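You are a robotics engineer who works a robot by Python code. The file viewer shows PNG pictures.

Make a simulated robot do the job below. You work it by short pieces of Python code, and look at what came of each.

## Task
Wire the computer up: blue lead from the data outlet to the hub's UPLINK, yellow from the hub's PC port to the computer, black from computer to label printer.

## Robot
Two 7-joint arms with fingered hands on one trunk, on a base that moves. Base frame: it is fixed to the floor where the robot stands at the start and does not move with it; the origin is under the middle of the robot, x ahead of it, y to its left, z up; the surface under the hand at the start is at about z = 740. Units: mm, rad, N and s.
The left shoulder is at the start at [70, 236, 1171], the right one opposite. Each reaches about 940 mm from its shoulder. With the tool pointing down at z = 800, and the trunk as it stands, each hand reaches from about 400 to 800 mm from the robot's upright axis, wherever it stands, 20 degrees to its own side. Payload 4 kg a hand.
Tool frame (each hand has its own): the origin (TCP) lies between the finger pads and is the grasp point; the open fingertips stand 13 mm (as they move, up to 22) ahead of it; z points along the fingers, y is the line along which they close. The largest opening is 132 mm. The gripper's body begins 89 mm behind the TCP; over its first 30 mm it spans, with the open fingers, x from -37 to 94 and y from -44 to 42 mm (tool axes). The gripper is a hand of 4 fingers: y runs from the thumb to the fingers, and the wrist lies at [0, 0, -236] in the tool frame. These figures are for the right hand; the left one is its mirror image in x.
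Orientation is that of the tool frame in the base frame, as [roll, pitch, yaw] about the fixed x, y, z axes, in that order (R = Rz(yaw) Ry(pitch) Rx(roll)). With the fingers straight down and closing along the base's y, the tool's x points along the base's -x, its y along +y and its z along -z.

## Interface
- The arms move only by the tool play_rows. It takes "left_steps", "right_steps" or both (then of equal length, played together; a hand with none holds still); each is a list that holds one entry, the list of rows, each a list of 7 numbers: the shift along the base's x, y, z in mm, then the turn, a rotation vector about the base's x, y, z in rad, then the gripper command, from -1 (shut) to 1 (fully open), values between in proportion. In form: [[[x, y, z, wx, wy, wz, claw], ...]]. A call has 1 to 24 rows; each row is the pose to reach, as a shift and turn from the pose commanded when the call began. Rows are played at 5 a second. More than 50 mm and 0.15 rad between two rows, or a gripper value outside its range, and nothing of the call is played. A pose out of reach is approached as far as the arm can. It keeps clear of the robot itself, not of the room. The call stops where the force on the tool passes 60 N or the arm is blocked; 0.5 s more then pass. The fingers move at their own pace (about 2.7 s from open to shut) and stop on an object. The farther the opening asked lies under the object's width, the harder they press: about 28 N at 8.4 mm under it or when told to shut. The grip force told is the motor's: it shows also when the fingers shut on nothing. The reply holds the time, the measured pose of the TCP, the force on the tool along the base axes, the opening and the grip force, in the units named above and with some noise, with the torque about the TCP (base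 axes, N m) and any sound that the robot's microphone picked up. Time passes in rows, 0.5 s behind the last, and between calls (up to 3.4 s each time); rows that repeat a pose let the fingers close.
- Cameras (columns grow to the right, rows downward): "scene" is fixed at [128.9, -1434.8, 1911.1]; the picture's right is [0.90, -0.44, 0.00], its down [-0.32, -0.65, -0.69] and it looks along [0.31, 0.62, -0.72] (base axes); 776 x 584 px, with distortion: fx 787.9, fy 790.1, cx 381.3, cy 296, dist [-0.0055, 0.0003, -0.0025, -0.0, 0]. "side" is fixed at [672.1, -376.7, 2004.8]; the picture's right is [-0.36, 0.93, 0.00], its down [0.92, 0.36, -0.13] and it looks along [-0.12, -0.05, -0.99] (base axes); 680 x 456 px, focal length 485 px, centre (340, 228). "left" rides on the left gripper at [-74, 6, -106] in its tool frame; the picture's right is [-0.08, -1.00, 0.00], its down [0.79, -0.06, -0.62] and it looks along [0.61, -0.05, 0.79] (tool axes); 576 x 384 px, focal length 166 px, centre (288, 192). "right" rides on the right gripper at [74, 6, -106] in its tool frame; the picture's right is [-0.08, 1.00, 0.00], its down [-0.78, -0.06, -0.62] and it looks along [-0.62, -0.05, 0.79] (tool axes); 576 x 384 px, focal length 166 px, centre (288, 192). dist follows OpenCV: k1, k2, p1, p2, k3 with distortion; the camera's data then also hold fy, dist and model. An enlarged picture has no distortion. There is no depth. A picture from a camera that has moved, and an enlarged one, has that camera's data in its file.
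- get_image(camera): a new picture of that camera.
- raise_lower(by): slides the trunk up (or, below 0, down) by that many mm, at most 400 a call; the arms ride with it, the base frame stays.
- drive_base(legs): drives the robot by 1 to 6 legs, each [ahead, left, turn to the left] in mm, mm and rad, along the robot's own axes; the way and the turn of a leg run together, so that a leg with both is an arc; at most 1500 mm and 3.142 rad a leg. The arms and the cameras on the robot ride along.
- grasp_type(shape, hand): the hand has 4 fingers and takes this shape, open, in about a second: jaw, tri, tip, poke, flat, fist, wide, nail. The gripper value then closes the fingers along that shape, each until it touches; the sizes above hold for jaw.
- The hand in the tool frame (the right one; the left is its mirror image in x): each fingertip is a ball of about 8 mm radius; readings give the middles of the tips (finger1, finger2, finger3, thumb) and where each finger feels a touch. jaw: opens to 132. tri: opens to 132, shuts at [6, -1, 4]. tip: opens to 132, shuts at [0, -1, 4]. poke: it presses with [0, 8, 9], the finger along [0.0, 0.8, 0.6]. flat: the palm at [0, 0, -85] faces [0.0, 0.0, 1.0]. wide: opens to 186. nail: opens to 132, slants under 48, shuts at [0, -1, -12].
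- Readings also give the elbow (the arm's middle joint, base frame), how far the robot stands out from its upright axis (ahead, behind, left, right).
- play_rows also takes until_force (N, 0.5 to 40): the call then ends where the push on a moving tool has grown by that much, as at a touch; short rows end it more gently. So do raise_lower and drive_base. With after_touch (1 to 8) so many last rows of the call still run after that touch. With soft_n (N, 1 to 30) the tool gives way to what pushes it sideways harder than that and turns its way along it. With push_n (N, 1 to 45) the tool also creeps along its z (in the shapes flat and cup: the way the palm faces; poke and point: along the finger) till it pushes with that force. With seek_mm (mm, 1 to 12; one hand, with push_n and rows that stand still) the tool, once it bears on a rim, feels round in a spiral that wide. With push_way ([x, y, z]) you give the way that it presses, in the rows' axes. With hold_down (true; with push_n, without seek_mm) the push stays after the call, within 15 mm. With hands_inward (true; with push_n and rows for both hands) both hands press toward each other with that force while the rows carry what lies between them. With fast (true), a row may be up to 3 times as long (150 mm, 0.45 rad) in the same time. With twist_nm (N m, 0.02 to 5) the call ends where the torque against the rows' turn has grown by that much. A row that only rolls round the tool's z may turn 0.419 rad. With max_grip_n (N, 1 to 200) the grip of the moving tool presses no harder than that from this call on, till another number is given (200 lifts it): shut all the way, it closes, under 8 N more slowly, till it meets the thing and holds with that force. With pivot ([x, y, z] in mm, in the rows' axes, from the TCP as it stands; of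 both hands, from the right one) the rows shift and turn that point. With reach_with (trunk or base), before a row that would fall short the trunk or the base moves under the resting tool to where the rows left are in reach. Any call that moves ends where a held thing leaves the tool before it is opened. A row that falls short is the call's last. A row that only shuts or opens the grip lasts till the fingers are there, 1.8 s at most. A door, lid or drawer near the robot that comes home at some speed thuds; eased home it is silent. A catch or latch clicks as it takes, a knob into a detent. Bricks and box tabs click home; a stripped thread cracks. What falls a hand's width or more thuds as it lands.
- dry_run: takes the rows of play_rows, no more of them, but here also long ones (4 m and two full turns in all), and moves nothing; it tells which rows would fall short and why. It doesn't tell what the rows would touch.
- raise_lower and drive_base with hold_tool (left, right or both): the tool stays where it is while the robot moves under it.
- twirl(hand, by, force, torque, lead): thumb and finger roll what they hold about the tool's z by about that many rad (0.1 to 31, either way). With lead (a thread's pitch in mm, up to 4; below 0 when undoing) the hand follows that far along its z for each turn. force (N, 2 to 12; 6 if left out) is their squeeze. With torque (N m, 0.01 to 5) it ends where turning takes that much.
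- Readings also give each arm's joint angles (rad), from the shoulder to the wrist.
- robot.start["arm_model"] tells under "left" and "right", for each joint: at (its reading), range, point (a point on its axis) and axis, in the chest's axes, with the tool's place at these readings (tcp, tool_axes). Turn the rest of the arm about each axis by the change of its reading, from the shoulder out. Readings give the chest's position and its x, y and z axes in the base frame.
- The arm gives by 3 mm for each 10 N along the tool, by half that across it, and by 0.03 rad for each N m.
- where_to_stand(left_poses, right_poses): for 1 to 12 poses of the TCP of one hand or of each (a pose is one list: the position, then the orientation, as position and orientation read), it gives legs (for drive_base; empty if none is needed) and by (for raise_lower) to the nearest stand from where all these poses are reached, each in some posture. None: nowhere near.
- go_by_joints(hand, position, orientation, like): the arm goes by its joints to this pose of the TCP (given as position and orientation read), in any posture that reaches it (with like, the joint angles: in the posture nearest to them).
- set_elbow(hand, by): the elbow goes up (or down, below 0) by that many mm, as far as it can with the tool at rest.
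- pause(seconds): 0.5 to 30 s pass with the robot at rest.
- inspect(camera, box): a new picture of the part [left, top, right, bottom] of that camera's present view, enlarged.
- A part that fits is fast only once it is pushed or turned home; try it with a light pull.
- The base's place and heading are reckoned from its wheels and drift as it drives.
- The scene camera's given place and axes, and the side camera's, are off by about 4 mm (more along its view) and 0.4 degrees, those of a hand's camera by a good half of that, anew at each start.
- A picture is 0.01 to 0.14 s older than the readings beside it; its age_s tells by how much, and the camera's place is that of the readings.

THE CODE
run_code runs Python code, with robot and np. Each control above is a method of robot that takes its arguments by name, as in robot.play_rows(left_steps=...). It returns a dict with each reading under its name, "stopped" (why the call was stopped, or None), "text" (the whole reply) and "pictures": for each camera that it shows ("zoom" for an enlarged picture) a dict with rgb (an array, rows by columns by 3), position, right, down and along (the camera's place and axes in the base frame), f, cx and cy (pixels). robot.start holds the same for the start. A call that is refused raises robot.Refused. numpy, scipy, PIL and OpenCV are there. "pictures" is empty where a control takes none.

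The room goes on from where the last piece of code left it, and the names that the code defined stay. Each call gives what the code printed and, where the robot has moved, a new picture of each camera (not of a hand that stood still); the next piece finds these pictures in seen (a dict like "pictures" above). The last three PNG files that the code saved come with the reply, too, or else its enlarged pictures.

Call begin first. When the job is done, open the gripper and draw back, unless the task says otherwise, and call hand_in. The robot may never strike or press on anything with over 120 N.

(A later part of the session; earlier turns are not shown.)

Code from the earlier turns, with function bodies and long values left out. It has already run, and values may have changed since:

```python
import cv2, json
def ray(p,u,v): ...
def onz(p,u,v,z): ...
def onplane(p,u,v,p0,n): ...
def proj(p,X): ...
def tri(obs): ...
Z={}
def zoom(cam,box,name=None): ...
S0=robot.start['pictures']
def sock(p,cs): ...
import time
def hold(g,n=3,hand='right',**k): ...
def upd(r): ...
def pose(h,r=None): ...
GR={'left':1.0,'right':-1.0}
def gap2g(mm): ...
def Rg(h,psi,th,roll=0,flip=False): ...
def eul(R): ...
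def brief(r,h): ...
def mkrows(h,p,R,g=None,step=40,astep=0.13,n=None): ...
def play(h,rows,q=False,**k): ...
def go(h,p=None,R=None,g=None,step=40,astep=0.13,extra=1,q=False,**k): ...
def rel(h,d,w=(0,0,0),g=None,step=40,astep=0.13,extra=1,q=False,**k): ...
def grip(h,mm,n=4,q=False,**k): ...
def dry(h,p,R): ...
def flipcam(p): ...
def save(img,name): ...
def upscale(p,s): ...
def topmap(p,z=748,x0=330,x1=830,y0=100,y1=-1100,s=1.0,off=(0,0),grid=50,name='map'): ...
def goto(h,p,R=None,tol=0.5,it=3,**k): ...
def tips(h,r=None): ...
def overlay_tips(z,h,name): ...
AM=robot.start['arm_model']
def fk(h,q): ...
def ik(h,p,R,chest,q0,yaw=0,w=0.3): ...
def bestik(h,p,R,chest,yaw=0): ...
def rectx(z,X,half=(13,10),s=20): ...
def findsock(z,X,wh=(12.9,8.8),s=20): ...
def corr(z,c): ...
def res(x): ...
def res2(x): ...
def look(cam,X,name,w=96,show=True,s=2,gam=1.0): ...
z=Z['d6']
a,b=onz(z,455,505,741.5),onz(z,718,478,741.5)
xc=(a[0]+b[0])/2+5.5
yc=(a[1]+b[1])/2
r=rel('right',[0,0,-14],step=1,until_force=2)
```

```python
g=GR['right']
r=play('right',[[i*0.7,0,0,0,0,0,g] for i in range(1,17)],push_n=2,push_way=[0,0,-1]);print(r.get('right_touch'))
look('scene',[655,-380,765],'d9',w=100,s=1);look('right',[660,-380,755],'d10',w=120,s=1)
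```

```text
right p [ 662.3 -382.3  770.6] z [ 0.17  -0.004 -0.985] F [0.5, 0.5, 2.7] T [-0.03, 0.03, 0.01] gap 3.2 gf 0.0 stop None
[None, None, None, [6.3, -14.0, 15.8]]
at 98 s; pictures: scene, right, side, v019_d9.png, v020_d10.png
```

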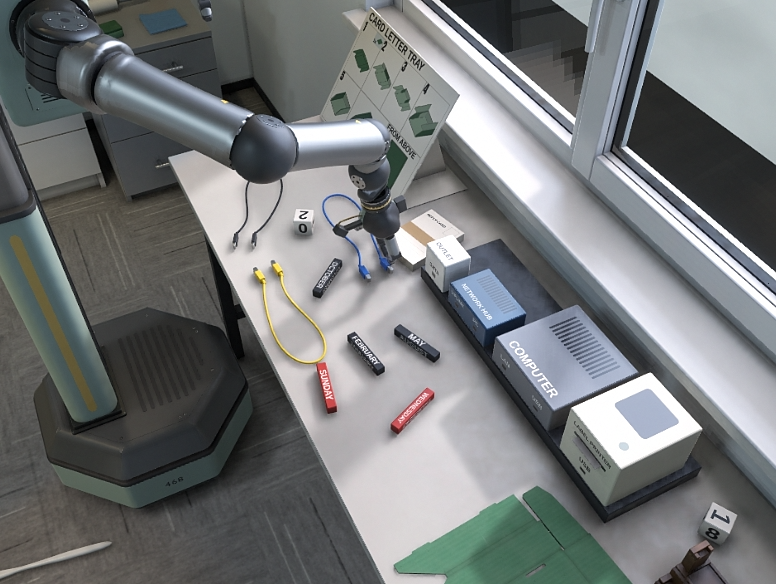

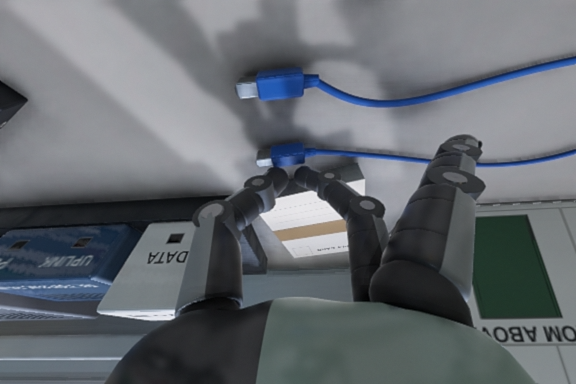

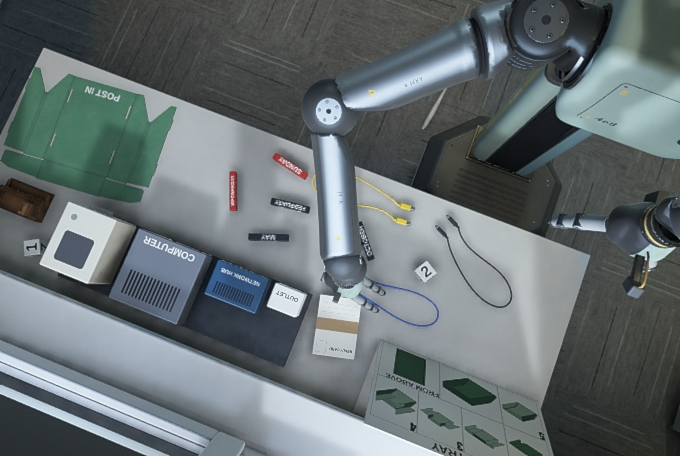

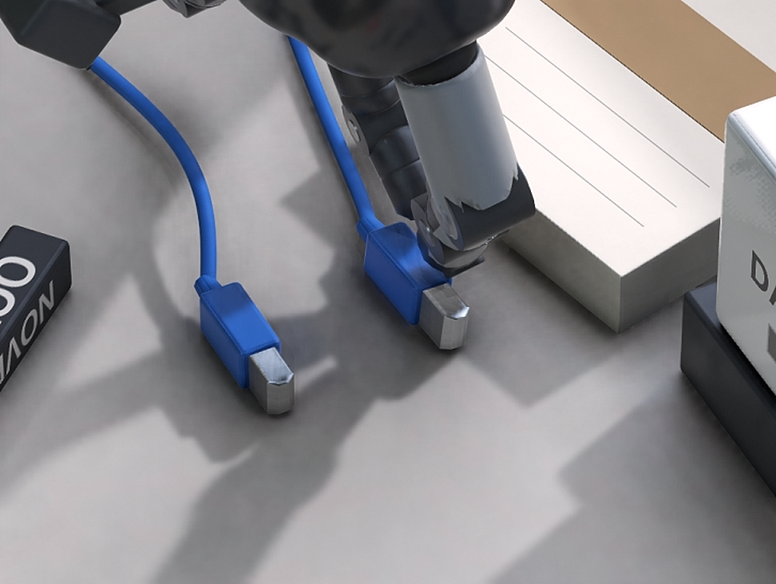

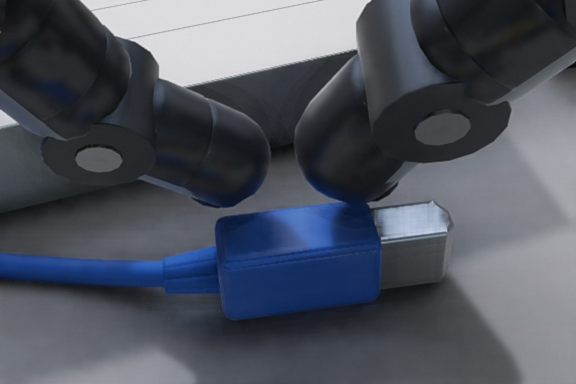

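```python
r=rel('right',[0,0,60],step=20,q=True)
r=go('right',[640,-470,830],Rg('right',90,0));print(r['right_joint angles'])
for f in [6,10,15,20,28]:
    r=grip('right',0,n=6,q=True,max_grip_n=f);print(f,r['right_grasp_force'],r['right_fingertips'])
r=grip('right',14,n=4,q=True,max_grip_n=200)
r=go('right',[640,-470,765],Rg('right',90,0),q=True)
r=rel('right',[0,0,-18],step=1,until_force=2);print(r.get('right_touch'),r['right_fingertips'],r['right_finger_gap'])
look('scene',[610,-470,790],'e1',w=130,s=1);
```

```text
right p [ 641.7 -470.1  831.2] z [-0.004  0.007 -1.   ] F [-0.1, -0.2, 0.1] T [0.02, -0.02, -0.01] gap 3.3 gf 0.1 stop None
[1.58, 1.002, -2.04, 1.353, -1.117, 0.108, -1.203]
6 5.6 [[22.8, 88.0, -0.2], [-0.3, 5.2, 4.9], [-22.9, 82.9, 2.4], [0.2, -7.1, 4.2]]
10 9.9 [[23.5, 78.0, 3.9], [-0.3, 5.2, 4.9], [-22.8, 89.0, -0.4], [0.1, -6.9, 3.0]]
15 14.9 [[23.3, 76.5, 3.9], [-0.3, 5.2, 4.9], [-22.8, 89.0, -0.4], [0.1, -6.9, 3.0]]
20 19.7 [[23.3, 76.5, 3.9], [-0.3, 5.2, 4.9], [-22.8, 89.0, -0.4], [0.3, -6.0, 2.6]]
28 28.3 [[23.3, 76.5, 3.9], [-0.3, 5.2, 4.9], [-22.8, 89.0, -0.4], [0.3, -6.0, 2.6]]
right p [ 639.2 -468.8  754.7] z [ 0.001 -0.002 -1.   ] F [-1.1, 0.0, 1.2] T [0.04, -0.05, 0.0] gap 14.2 gf 0.1 stop stopped in row 14 (right hand): the force on the tool changed by as much as was asked; the commanded pose now lies on the row's line, as far along as the tool got
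   > stopped in row 14 (right hand): the force on the tool changed by as much as was asked; the commanded pose now lies on the row's line, as far along as the tool got
[None, None, None, [-1.1, -18.1, 15.2]] [[22.8, 101.3, -11.9], [-0.3, 14.8, 4.8], [-22.8, 103.2, -12.3], [-0.2, -15.5, 2.5]] 14.2
at 115 s; pictures: scene, right, side, v021_e1.png
```

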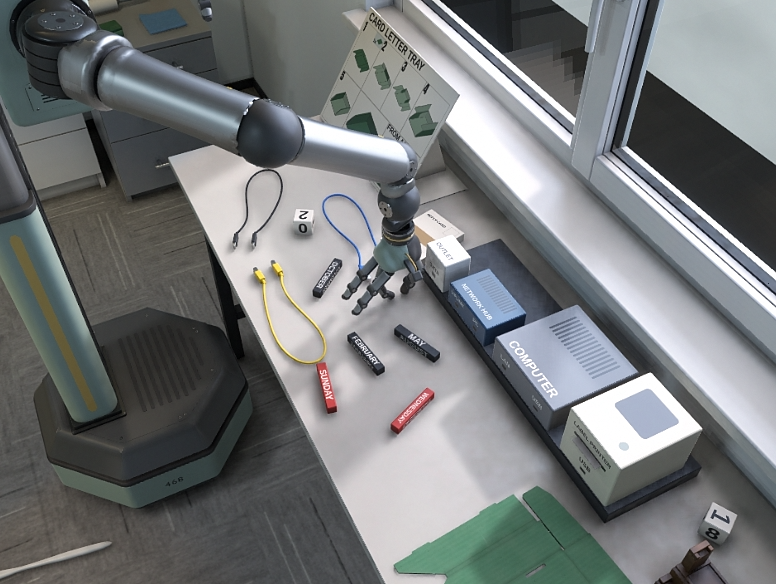

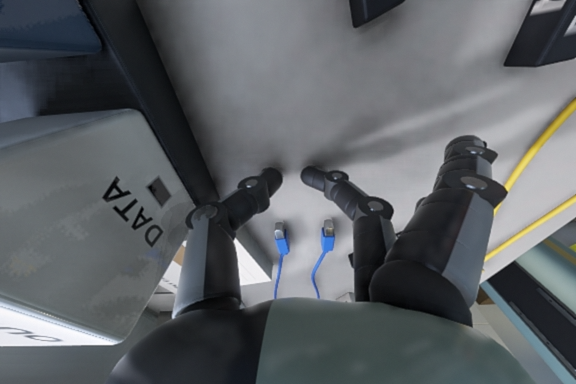

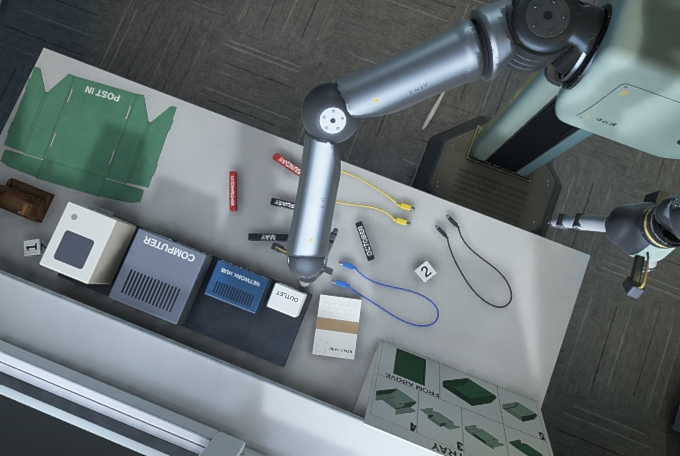

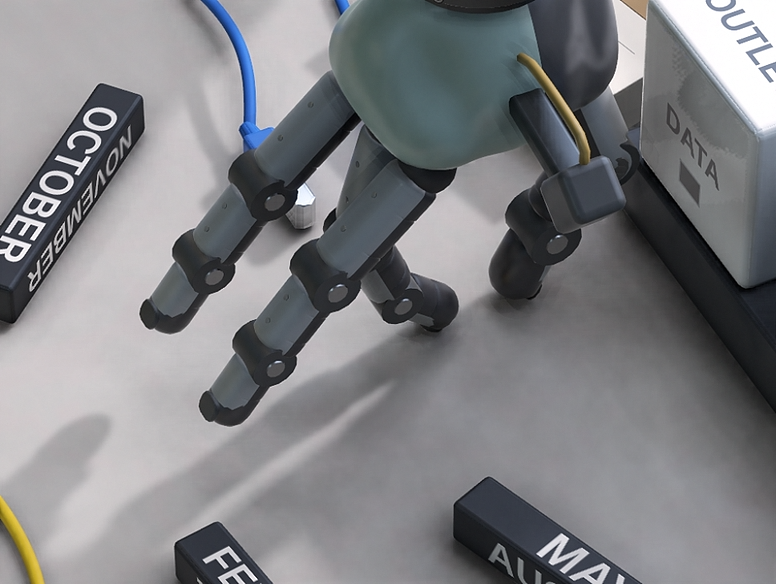

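```python
r=rel('right',[0,0,35],step=12,q=True,g=gap2g(28))
r=goto('right',[650,-392,785],Rg('right',90,0))
look('right',[650,-392,755],'e2',w=96);
```

```text
right p [ 650.1 -391.5  785. ] z [ 0.001 -0.002 -1.   ] F [0.3, -0.2, 0.19] T [0.02, -0.01, -0.04] gap 28.1 gf 0.0 stop None
at 119 s; pictures: scene, right, side, v022_e2.png
```

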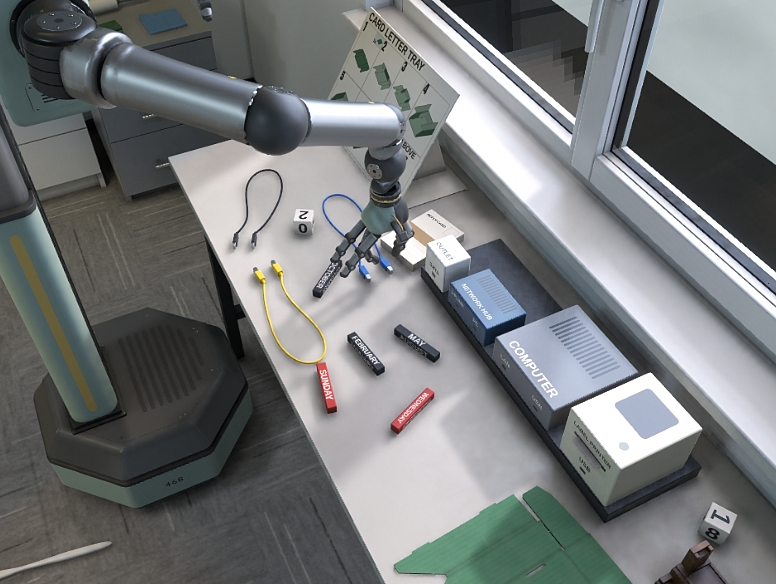

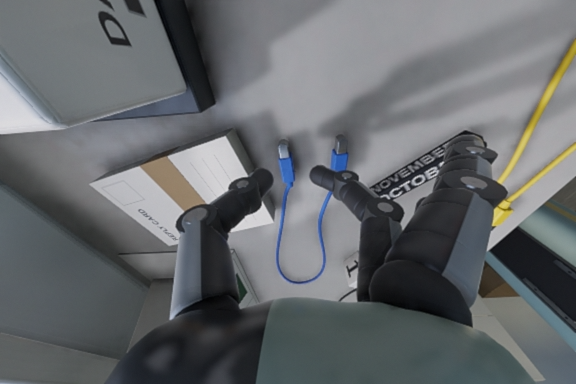

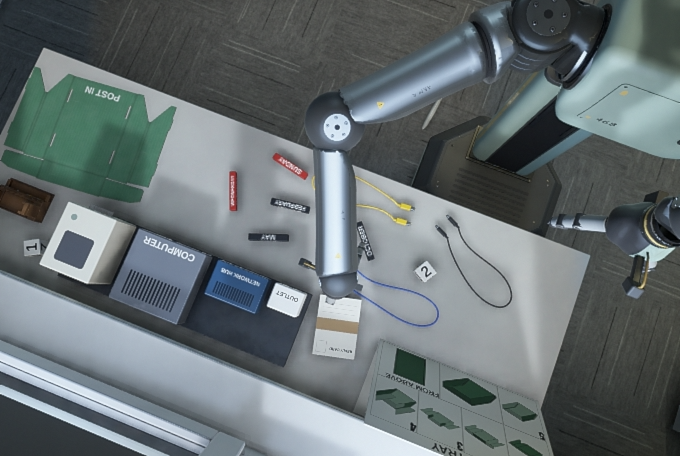

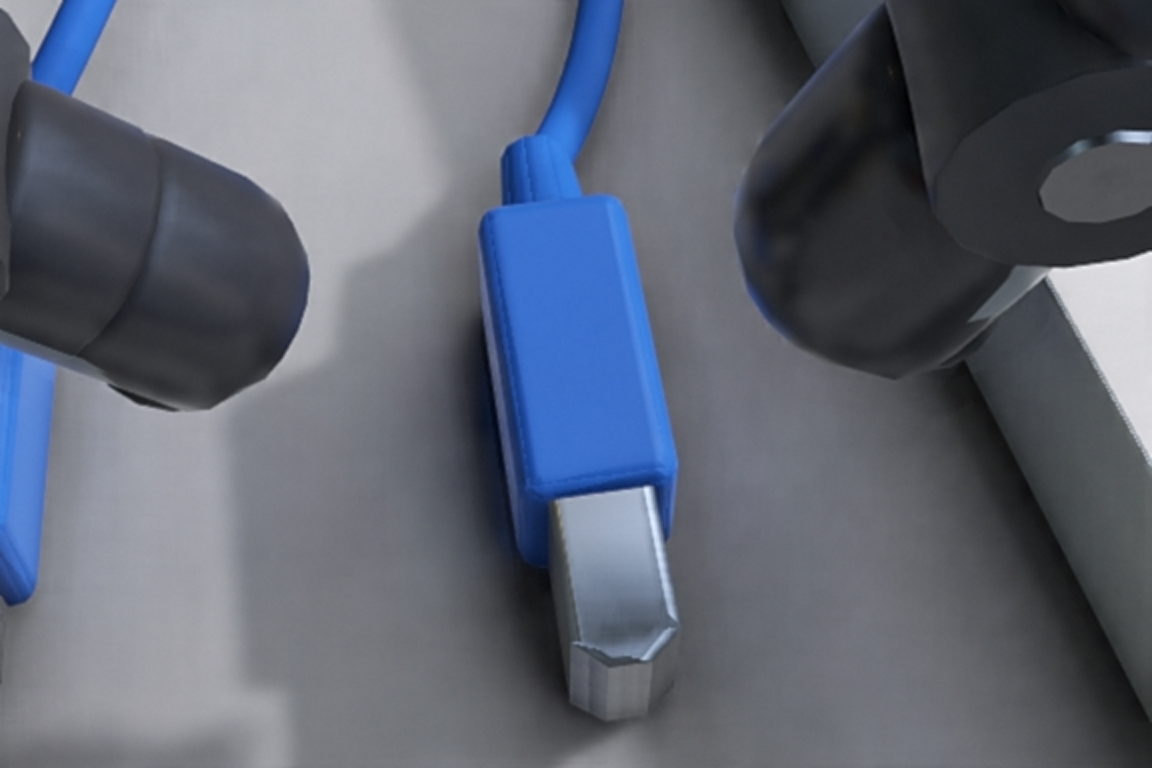

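```python
z=Z['e2']
pts={'nose root L':(552,501,752.85),'nose root R':(653,486,752.85),'nose sh L':(571,644,752.85),'nose sh R':(679,627,752.85),'tip L':(608,666,751.5),'tip R':(652,660,751.5),'body rear L':(480,215,753.7),'body rear R':(621,197,753.7),'body front L':(522,492,753.7),'body front R':(679,468,753.7)}
for k,(u,v,h) in pts.items(): print(k,onz(z,u,v,h))
print(tips('right'))
```

```text
nose root L [ 649.805 -398.397  752.85 ]
nose root R [ 657.447 -397.803  752.85 ]
nose sh L [ 650.24 -409.55  752.85]
nose sh R [ 658.05  -408.934  752.85 ]
tip L [ 652.788 -410.847  751.5  ]
tip R [ 655.966 -410.669  751.5  ]
body rear L [ 645.991 -372.888  753.7  ]
body rear R [ 657.689 -372.048  753.7  ]
body front L [ 647.608 -397.901  753.7  ]
body front R [ 659.473 -396.914  753.7  ]
[[ 548.834 -414.458  796.886]
 [ 627.602 -391.249  780.486]
 [ 546.852 -368.861  797.193]
 [ 673.203 -391.767  780.514]]
at 119 s; pictures: none, as the robot has not moved
```

```python
d=np.array([0.065,-0.998,0]);P=np.array([653.5,-397.8,0])-4.5*d
RA=Rg('right',93.7,0)
r=goto('right',[P[0],P[1],768],RA,g=gap2g(24),step=10)
r=go('right',[P[0],P[1],755.2],RA,step=2,until_force=2.5);print(r.get('right_touch'))
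look('right',[P[0],P[1],752],'e3',w=96,s=1)
r=grip('right',4,n=8,max_grip_n=10);print(r.get('right_touch'),r['right_fingertips'])
look('right',[P[0],P[1],752],'e4',w=96);
```

```text
right p [ 654.1 -394.   768.1] z [ 0.001 -0.002 -1.   ] F [-0.12, 0.22, -0.04] T [0.0, 0.0, -0.01] gap 25.4 gf 0.1 stop None
right p [ 653.7 -393.2  755.6] z [ 0.002  0.005 -1.   ] F [-0.4, 0.1, 1.6] T [-0.02, -0.04, -0.02] gap 23.1 gf 0.0 stop None
[None, None, None, [-1.0, -36.3, -5.8]]
right p [ 654.4 -392.7  754.5] z [ 0.     0.003 -1.   ] F [-0.06, -0.16, 0.24] T [-0.03, -0.01, -0.02] gap 9.7 gf 10.0 stop None
[None, [0.2, 7.2, 5.2], None, [0.7, -6.5, 3.3]] [[22.1, 80.4, 2.7], [0.0, 12.4, 5.2], [-22.5, 86.8, 0.3], [0.1, -13.5, 2.9]]
at 127 s; pictures: scene, right, side, v023_e3.png, v024_e4.png
```

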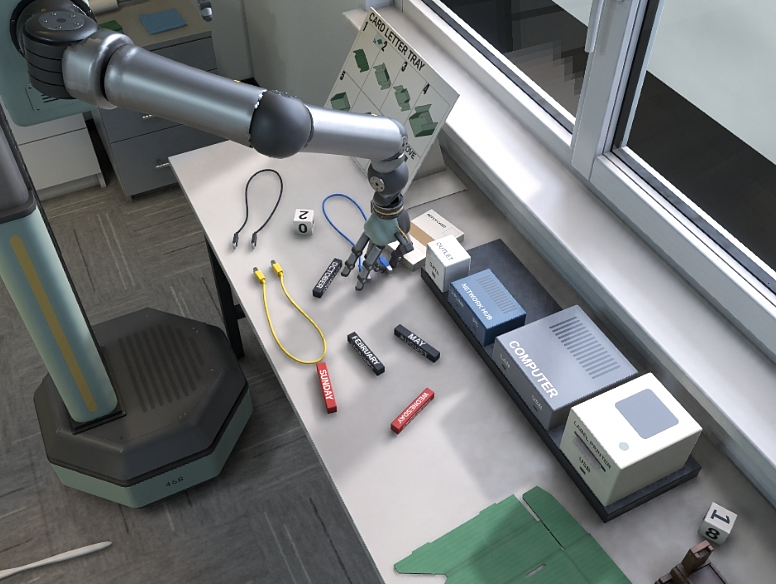

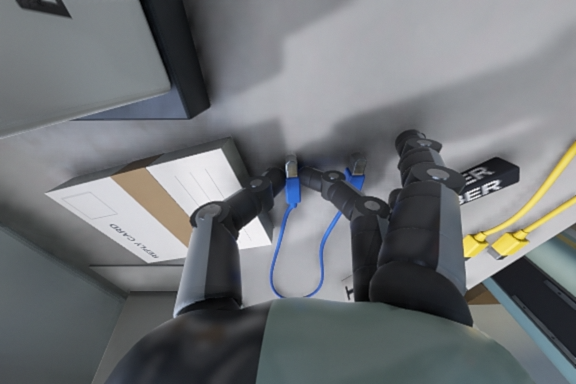

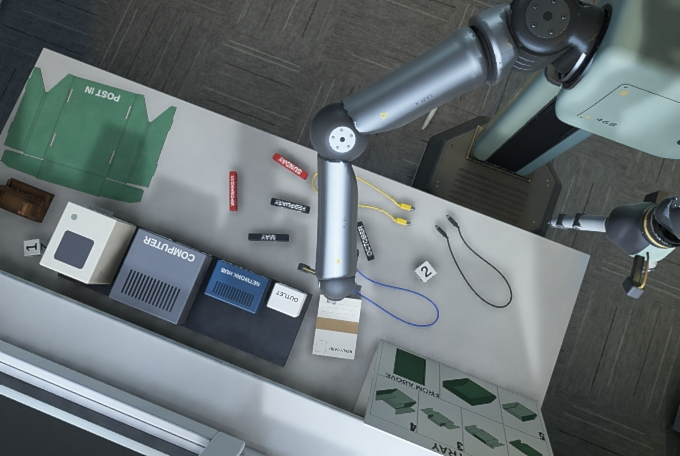

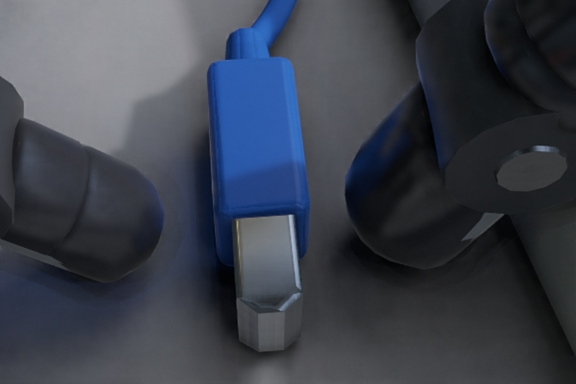

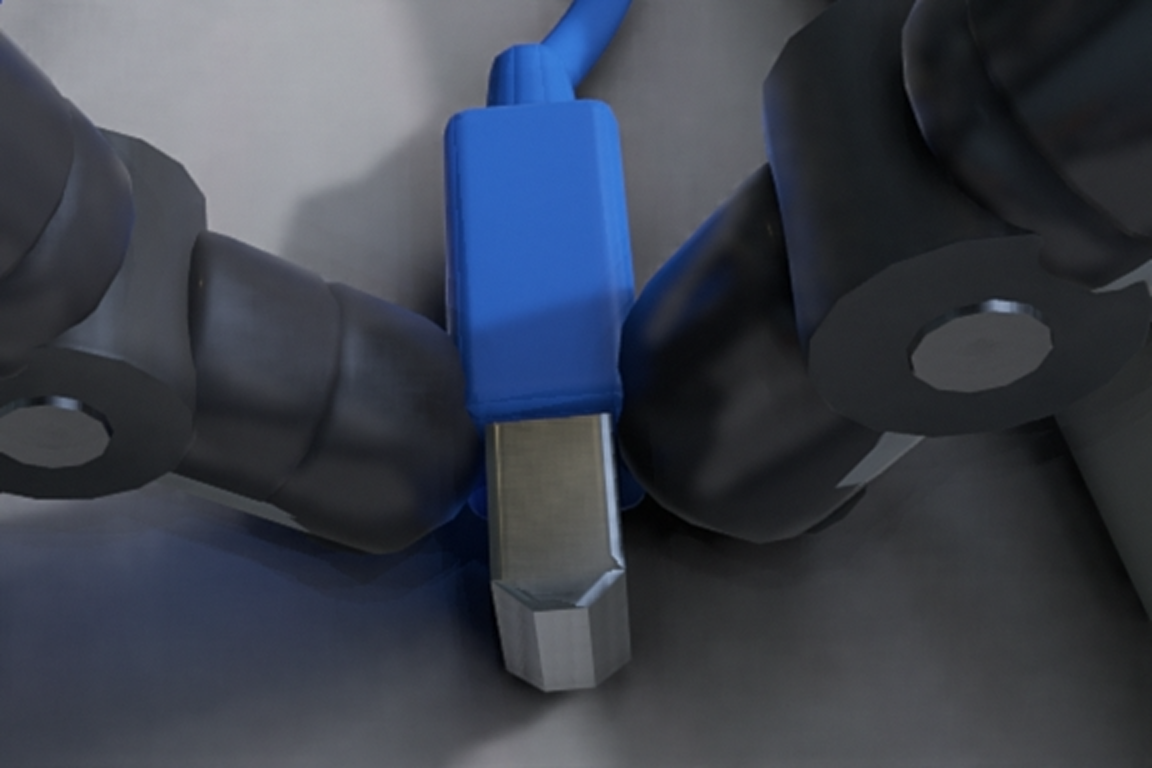

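```python
r=rel('right',[0,0,40],step=6)
r=rel('right',[-30,-30,60],step=12);print(r.get('right_touch'))
p,R=pose('right')
look('right',p,'e5',w=96,s=1);look('scene',[620,-340,790],'e6',w=200,s=1);
```

```text
right p [ 653.5 -392.9  794.1] z [ 0.     0.003 -1.   ] F [0.4, 0.2, -0.3] T [0.0, 0.01, -0.01] gap 9.7 gf 9.6 stop None
right p [ 622.2 -422.2  856.6] z [ 0.002  0.004 -1.   ] F [-0.5, -1.0, -0.9] T [0.01, 0.0, 0.04] gap 9.7 gf 9.7 stop None
[None, [-0.4, 6.5, 4.7], None, [-0.3, -6.4, 3.2]]
at 131 s; pictures: scene, right, side, v025_e5.png, v026_e6.png
```

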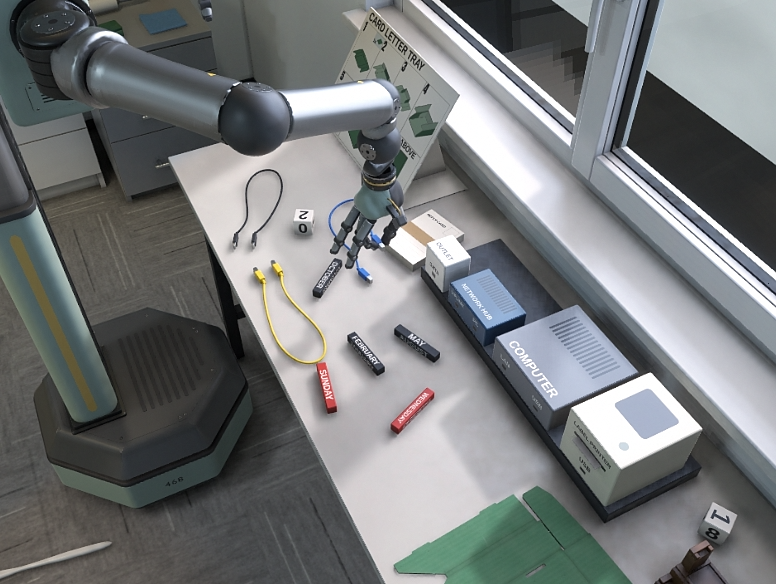

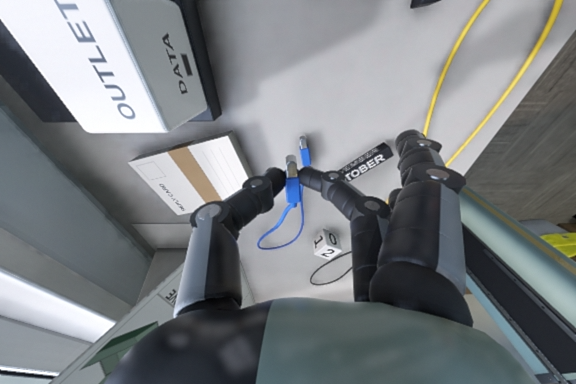

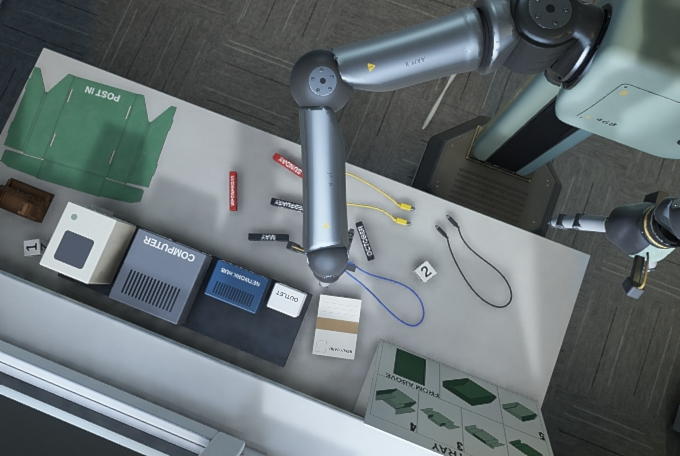

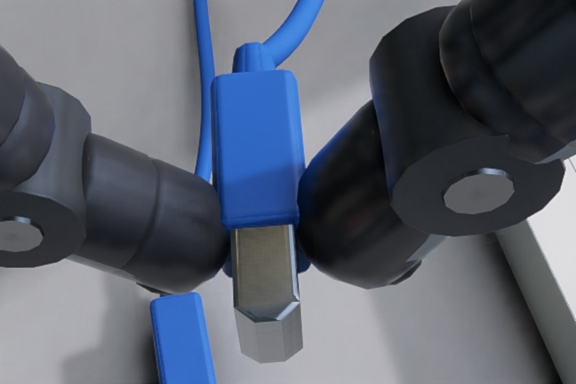

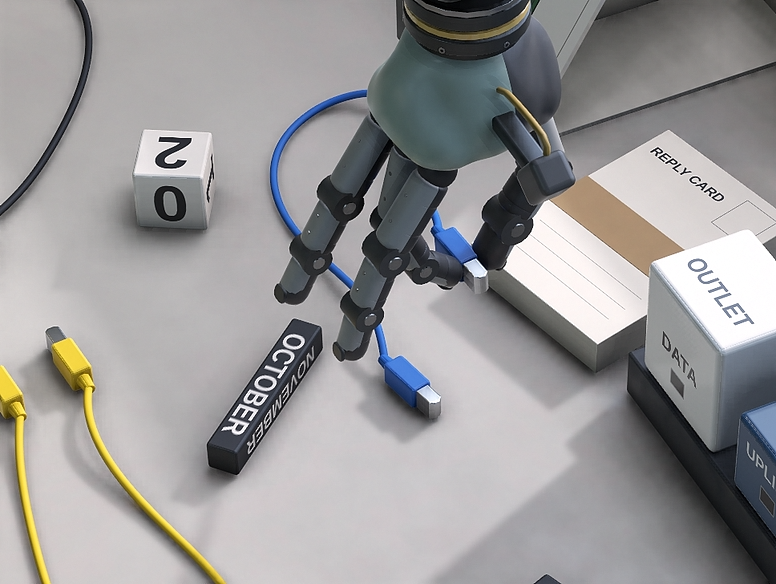

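```python
def rod(a,t):
    K=np.array([[0,-a[2],a[1]],[a[2],0,-a[0]],[-a[1],a[0],0]]);return np.eye(3)+np.sin(t)*K+(1-np.cos(t))*K@K
MM={h:dict(a=np.array([np.array(a)/np.linalg.norm(a) for a in AM[h]['axis']]),c=np.array(AM[h]['point']),at=np.array(AM[h]['at']),tcp=np.array(AM[h]['tcp']),R=np.array(AM[h]['tool_axes']).T,rg=np.array(AM[h]['range'])) for h in('left','right')}
def fkj(h,q):
    m=MM[h];R=np.eye(3);t=np.zeros(3);P=np.zeros((7,3));A=np.zeros((7,3))
    for i in range(7):
        c=m['c'][i];P[i]=R@c+t;A[i]=R@m['a'][i];Ri=rod(m['a'][i],q[i]-m['at'][i]);t=R@(c-Ri@c)+t;R=R@Ri
    p=R@m['tcp']+t
    return p,R@m['R'],P,np.vstack([np.cross(A,p-P).T,300*A.T])
def ik(h,p,R,chest,q0,yaw=0,it=40):
    lo,hi=MM[h]['rg'].T;mid=(lo+hi)/2;half=(hi-lo)/2;Cz=rod([0,0,1],yaw)
    pc=Cz.T@(np.array(p,float)-chest);Rc=Cz.T@R;q=np.clip(np.array(q0,float),lo,hi)
    for i in range(it):
        a,b,P,J=fkj(h,q);E=Rc@b.T;w=cv2.Rodrigues(E)[0].ravel();e=np.r_[pc-a,300*w]
        Jp=J.T@np.linalg.inv(J@J.T+(400 if i<8 else 4)*np.eye(6))
        gq=-0.5*((q-mid)/half)**5/half*(i<it-5)
        dq=Jp@e+gq-Jp@(J@gq);dq*=min(1,0.4/max(np.abs(dq).max(),1e-9));q=np.clip(q+dq,lo,hi)
    return q,np.linalg.norm(e),np.min(np.minimum(q-lo,hi-q)),Cz@P[3]+chest
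SEEDS=[np.array(s) for s in [(1.4,0.74,-1.9,1.8,-1.0,-0.3,1.0),(0.5,0.8,-0.9,1.8,-0.5,-0.3,0.3),(0.5,0.3,-0.5,1.5,0,0,0),(1.4,0.74,-1.9,1.8,-1.0,-0.3,-2.0),(1.4,0.74,-1.9,1.8,-1.0,-0.3,2.5)]]
def bestik(h,p,R,chest,yaw=0):
    res=[ik(h,p,R,np.array(chest,float),s,yaw) for s in SEEDS]
    return max(res,key=lambda x:x[2]-x[1]*0.1)
def handover(Pp,psi,roll,thB=35,flipA=True):
    # Pp: plug body-front centre. returns poses of A (right) and B (left)
    u=np.array([np.cos(np.radians(psi)),np.sin(np.radians(psi)),0]);Rr=rod(u,np.radians(roll))
    RA=Rr@(Rg('right',psi+180,0) if flipA else Rg('right',psi,0));RB=Rr@Rg('left',psi,thB,roll=90)
    return (Pp-4.5*u-8*RA[:,2],RA),(Pp-20*u-4*RB[:,2],RB)
(a,RA_),(b,RB_)=handover(np.array([600,-450,880.]),-90,0);print(RA_,RB_)
t0=time.time()
for chest in [(210,-350,1270),(210,-500,1270),(210,-500,1170)]:
    for Pp,psi,roll in [([620,-480,880],-90,0),([620,-480,880],-90,-30),([620,-480,920],-60,-30),([620,-480,920],-45,0),([620,-480,920],-45,-30)]:
        A,B=handover(np.array(Pp,float),psi,roll)
        qa,ea,ma,la=bestik('right',*A,chest);qb,eb,mb,lb=bestik('left',*B,chest)
        print(chest,Pp,psi,roll,'A',qa.round(1),round(ea),round(ma,2),'B',qb.round(1),round(eb),round(mb,2),lb.round())
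    for y in(-491,-583):
        q,e,m,l=bestik('left',[685,y,792],Rg('left',0,35),chest);print('   ins',y,q.round(1),round(e),round(m,2))
print(time.time()-t0)
```

```text
[[-0. -1.  0.]
 [-1.  0.  0.]
 [ 0.  0. -1.]] [[-0.574 -0.     0.819]
 [-0.819 -0.    -0.574]
 [ 0.    -1.    -0.   ]]
(210, -350, 1270) [620, -480, 880] -90 0 A [ 1.8  0.5 -2.1  2.1 -1.1 -0.  -0. ] 0 0.35 B [ 0.2  0.4 -1.6  1.8  1.  -0.1 -2.9] 0 0.12 [354.  -4. 948.]
(210, -350, 1270) [620, -480, 880] -90 -30 A [ 1.8  0.3 -2.2  1.6 -1.1  0.7 -0.3] 0 0.32 B [ 0.5  0.5 -1.7  2.1  0.8 -0.8 -2.5] 0 0.42 [428.  16. 983.]
(210, -350, 1270) [620, -480, 920] -60 -30 A [ 1.9  0.1 -2.3  1.7 -1.2  0.7 -0.7] 0 0.23 B [ 1.   0.  -1.9  2.  -0.5 -1.9 -0.5] 0 0.06 [ 568. -128. 1078.]
(210, -350, 1270) [620, -480, 920] -45 0 A [ 1.9  0.5 -2.1  2.2 -1.1  0.1 -0.8] 0 0.34 B [-0.2 -0.3 -1.3  1.4  1.5  0.2 -3. ] 69 0.0 [ 230. -245.  951.]
(210, -350, 1270) [620, -480, 920] -45 -30 A [ 2.   0.  -2.3  1.7 -1.2  0.7 -0.9] 0 0.22 B [ 0.9 -0.1 -1.9  1.9 -0.3 -2.  -0.6] 52 0.0 [ 544. -171. 1053.]
   ins -491 [ 0.6  0.  -1.3  1.5 -0.4 -1.5  0.2] 0 0.4
   ins -583 [ 0.7 -0.3 -1.4  1.2 -0.3 -1.5  0.1] 0 0.14
(210, -500, 1270) [620, -480, 880] -90 0 A [ 1.8  0.1 -2.   1.9 -1.1  0.1  0.2] 0 0.39 B [ 0.2  0.8 -1.5  2.   0.9  0.1 -2.7] 0 0.28 [ 320.  -31. 1013.]
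(210, -500, 1270) [620, -480, 880] -90 -30 A [ 1.7 -0.1 -2.2  1.4 -1.1  0.8 -0.2] 0 0.35 B [ 0.4  1.  -1.6  2.3  0.6 -0.5 -2.3] 0 0.22 [ 363.    5. 1064.]
(210, -500, 1270) [620, -480, 920] -60 -30 A [ 1.9 -0.3 -2.3  1.3 -1.1  1.  -0.6] 0 0.1 B [ 1.1  0.4 -2.   2.4 -0.8 -2.  -0.2] 0 0.05 [ 567. -148. 1113.]
(210, -500, 1270) [620, -480, 920] -45 0 A [ 1.9  0.1 -2.   1.9 -1.1  0.2 -0.5] 0 0.4 B [-0.2  0.1 -1.3  1.9  1.4  0.2 -3. ] 89 0.0 [ 200. -253.  930.]
(210, -500, 1270) [620, -480, 920] -45 -30 A [ 1.9 -0.4 -2.3  1.3 -1.2  0.9 -0.9] 0 0.01 B [ 1.   0.3 -1.9  2.3 -0.5 -2.  -0.4] 61 0.0 [ 546. -178. 1065.]
   ins -491 [ 0.5  0.4 -1.2  1.9 -0.7 -1.5  0.3] 0 0.52
   ins -583 [ 0.6  0.1 -1.3  1.7 -0.7 -1.5  0.3] 0 0.47
(210, -500, 1170) [620, -480, 880] -90 0 A [ 2.1  0.1 -2.   2.  -1.1  0.3  0.3] 0 0.42 B [ 0.2  0.9 -1.5  2.3  0.9 -0.1 -2.9] 0 0.15 [327.  -4. 941.]
(210, -500, 1170) [620, -480, 880] -90 -30 A [ 2.  -0.  -2.2  1.5 -1.   1.  -0.1] 0 0.38 B [ 1.8 -0.  -2.6  2.5 -1.3 -1.7  0.9] 20 0.0 [ 618. -291. 1240.]
(210, -500, 1170) [620, -480, 920] -60 -30 A [ 2.2 -0.3 -2.3  1.4 -1.1  1.2 -0.6] 0 0.11 B [ 0.8  0.5 -1.5  2.5 -0.8 -2.  -0.7] 37 0.0 [ 504. -109.  954.]
(210, -500, 1170) [620, -480, 920] -45 0 A [ 2.2  0.1 -2.   2.  -1.   0.4 -0.5] 0 0.42 B [-0.2  0.1 -1.3  2.2  1.4  0.1 -3. ] 195 0.0 [ 197. -269.  831.]
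(210, -500, 1170) [620, -480, 920] -45 -30 A [ 2.2 -0.4 -2.3  1.4 -1.1  1.1 -0.8] 0 0.01 B [ 0.9  0.3 -1.6  2.5 -0.4 -2.  -0.8] 116 0.0 [ 535. -178.  951.]
   ins -491 [ 0.3  0.3 -0.9  2.1 -0.3 -1.7 -0.3] 0 0.27
   ins -583 [ 0.6  0.1 -1.2  1.9  0.  -1.8 -0.4] 0 0.23
5.505866050720215
at 131 s; pictures: none, as the robot has not moved
```

```python
r=upd(robot.grasp_type(shape='tip',hand='left'))
HP=np.array([620,-470,890.]);A,B=handover(HP,-90,-25)
chest=np.array(r['chest position'])
Pw=np.array([440,230,980.])
q,e,m,el=ik('left',Pw,B[1],chest,np.array([0.4,1.0,-1.6,2.3,0.6,-0.5,-2.3]));print(q,e,m,el)
q2,e,m,el=bestik('left',Pw,B[1],chest);print(q2,e,m,el)
for P_ in ([500,150,980.],[480,200,940.],[520,100,960.]):
    print(P_,ik('left',P_,B[1],chest,np.array([0.4,1.0,-1.6,2.3,0.6,-0.5,-2.3])))
print(pose('left'),r['left_joint angles'])
```

```text
[ 0.061  1.755 -1.488  2.513  0.769  0.081 -2.197] 14.012791456925953 0.0 [ 176.128  581.955 1312.299]
[-0.166  1.763 -1.292  2.513  0.82   0.08  -2.196] 13.517502235866461 0.0 [ 190.107  581.486 1314.053]
[500, 150, 980.0] (array([ 0.246,  1.457, -1.372,  2.513,  0.557, -0.288, -2.207]), np.float64(16.862341336725372), np.float64(0.0), array([ 198.862,  576.232, 1212.964]))
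[480, 200, 940.0] (array([ 0.136,  1.537, -1.409,  2.422,  0.649, -0.061, -2.186]), np.float64(3.06111178766429e-13), np.float64(0.09150838195751332), array([ 186.526,  580.772, 1237.809]))
[520, 100, 960.0] (array([ 0.303,  1.225, -1.385,  2.468,  0.532, -0.43 , -2.279]), np.float64(1.9328852131274408e-13), np.float64(0.04570720323439881), array([ 225.251,  550.915, 1141.219]))
(array([ 440.9,  -13.8, 1217.8]), array([[-1.   ,  0.003, -0.001],
       [ 0.003,  1.   ,  0.003],
       [ 0.001,  0.003, -1.   ]])) [2.311, 0.229, -1.473, 2.026, -1.45, 0.757, -1.258]
at 132 s; pictures: scene, side
```

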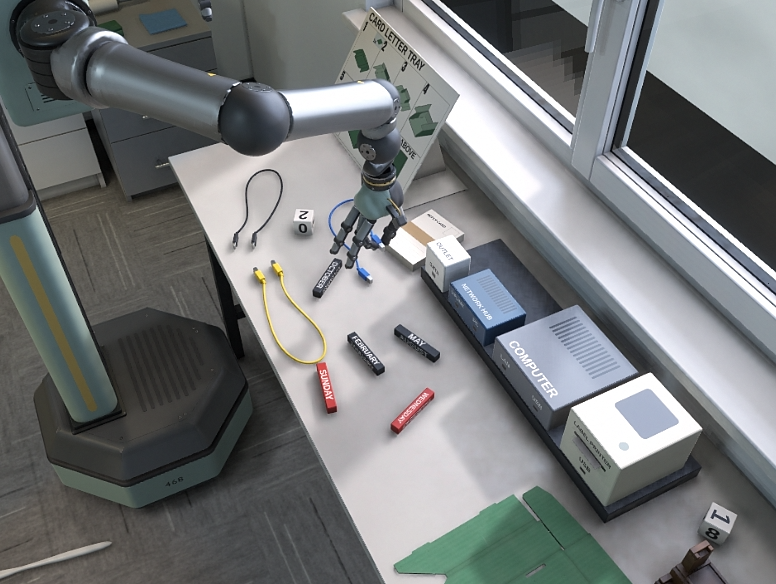

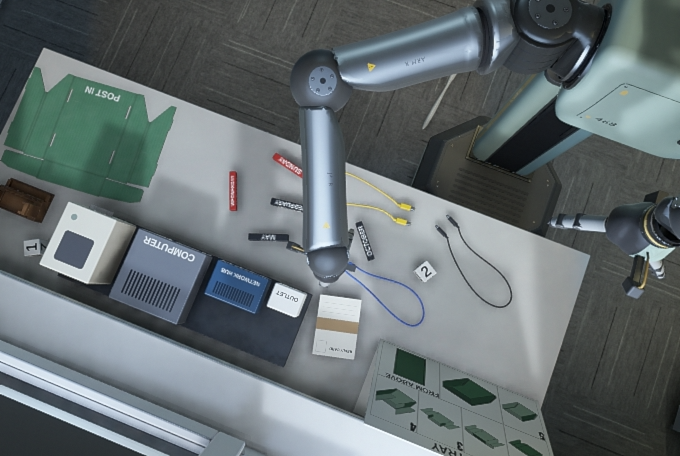

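```python
print('drawers',onz(S0['scene'],128,200,0),onz(S0['scene'],0,205,0),onz(S0['scene'],235,172,0))
r=rel('left',[40,130,-60],g=gap2g(40))
r=upd(robot.drive_base(legs=[[110,-115,0]],hold_tool='right'));brief(r,'right');print(r['robot x, y, heading'],r['right_joint angles'])
zoom('scene',[0,300,320,584],'floor');
```

```text
drawers [ 299.827 1073.83     0.   ] [-140.358 1257.854    0.   ] [ 720.29  1057.949    0.   ]
left p [ 479.6  115.4 1155.7] z [-0.001  0.003 -1.   ] F [0.3, -0.2, 0.5] T [0.03, -0.05, 0.0] gap 42.9 gf 0.1 stop None
right p [ 623.3 -419.5  856.8] z [-0.001  0.004 -1.   ] F [-0.7, 0.2, 0.2] T [-0.02, 0.01, 0.02] gap 9.2 gf 9.6 stop None
[215.5, -118.6, 0.003] [1.576, 1.072, -1.962, 2.094, -1.227, -0.187, -0.651]
at 138 s; pictures: scene, left, side, 213_zoom.png
```

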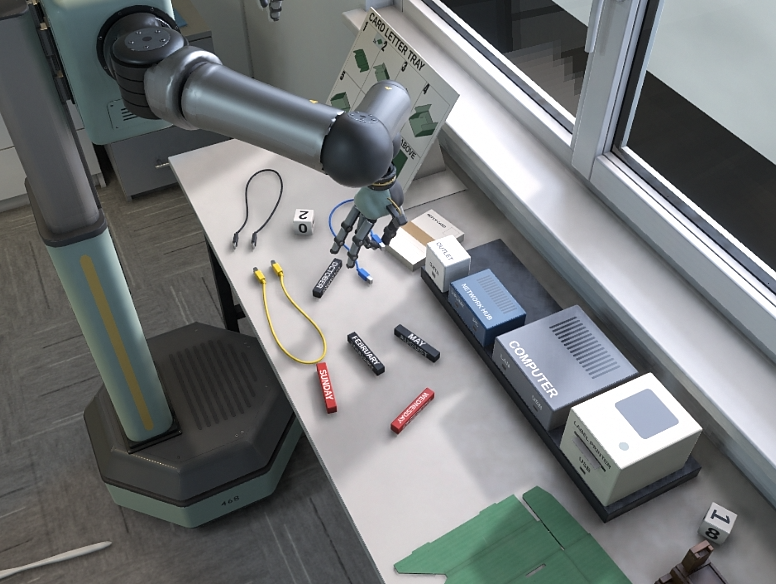

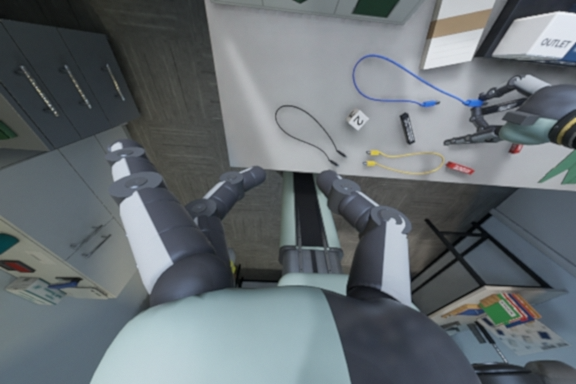

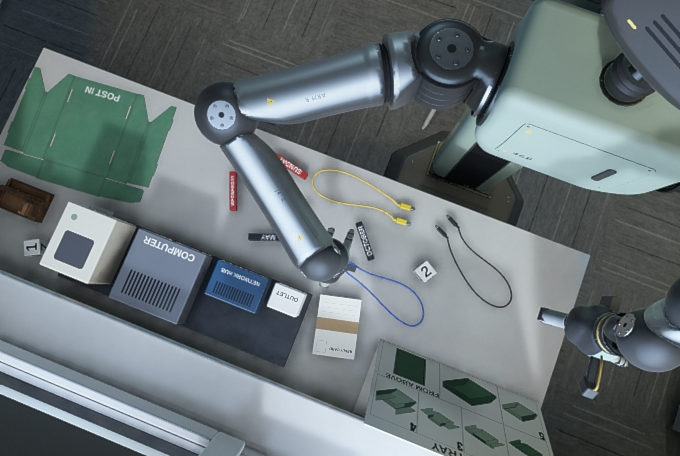

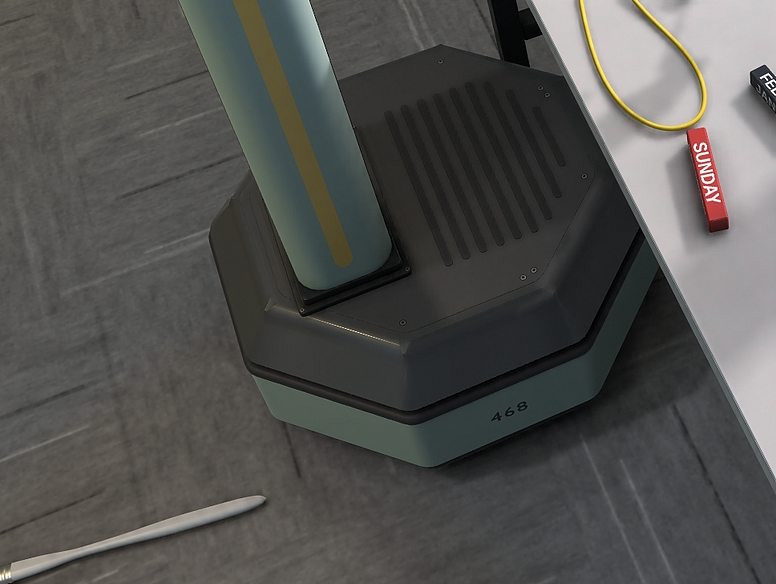

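```python
r=upd(robot.drive_base(legs=[[2,-190,0],[0,-190,0]],hold_tool='both'));brief(r,'right');brief(r,'left');print(r['robot x, y, heading'],r['right_joint angles'],r['left_joint angles'],r['chest position'])
```

```text
right p [ 622.6 -414.8  857.6] z [-0.001  0.003 -1.   ] F [0.0, 0.6, -0.2] T [0.03, 0.0, 0.02] gap 9.2 gf 10.0 stop None
   > cut short: leg 2
left p [ 587.4    7.8 1154.2] z [-0.001  0.001 -1.   ] F [-0.7, 0.8, 0.6] T [0.03, -0.03, 0.0] gap 40.5 gf 0.0 stop None
   > cut short: leg 2
[214.8, -343.0, 0.0] [1.496, 0.41, -1.843, 1.988, -1.318, -0.187, -0.077] [2.925, 1.033, -2.529, 2.267, -1.466, 0.618, -2.185] [219.7, -341.3, 1278.9]
at 144 s; pictures: scene, right, left, side
```

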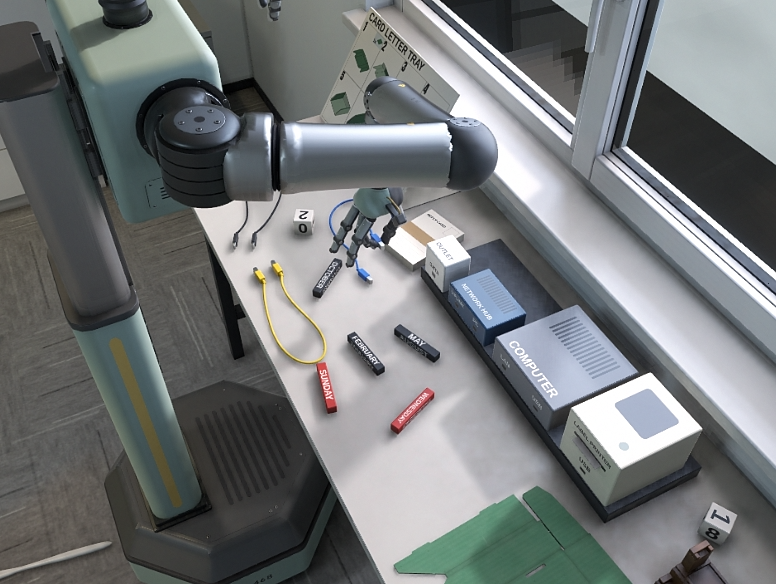

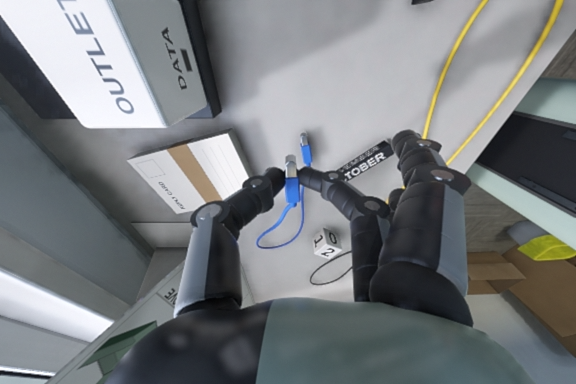

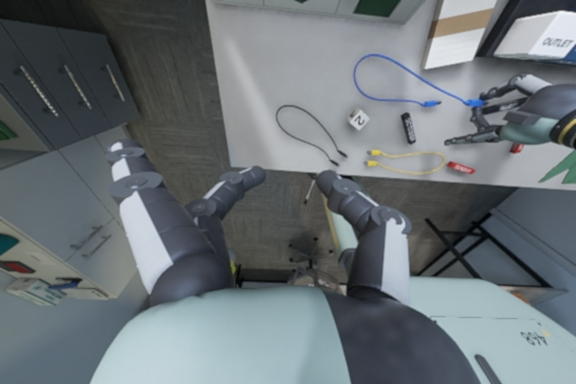

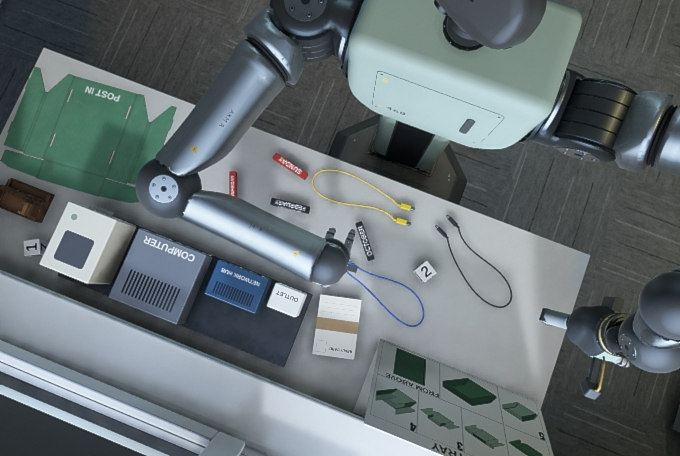

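```python
r=rel('left',[0,-60,-170],w=[0,0,1.57]);print(r['left_joint angles'])
r=go('left',[590,-60,950],Rg('left',0,25));print(r['left_joint angles'],r['left_elbow'])
if 'out of reach' not in r['text']:
    r=upd(robot.drive_base(legs=[[0,-150,0]],hold_tool='right'));brief(r,'right');brief(r,'left');print(r['robot x, y, heading'],r['right_joint angles'],r['left_joint angles'],r['chest position'])
```

```text
left p [587.9 -56.5 985.1] z [-0.004 -0.004 -1.   ] F [-0.2, 0.1, 0.4] T [0.02, 0.04, 0.01] gap 40.5 gf 0.0 stop None
[2.239, 1.035, -2.306, 2.389, -1.239, 0.122, -0.321]
left p [589.7 -56.1 968.6] z [ 0.209 -0.091 -0.974] F [0.5, 0.5, -0.1] T [-0.02, 0.01, 0.01] gap 40.5 gf 0.0 stop None
   > left hand out of reach, approached as far as the arm can: row 7 (row 7: joint 4 at its end (1 is at the shoulder); short by 2.0 mm and 0.087 rad)
[1.916, 1.312, -1.97, 2.519, -1.299, -0.164, 0.358] [398.8, 221.7, 1306.8]
at 150 s; pictures: scene, left, side
```

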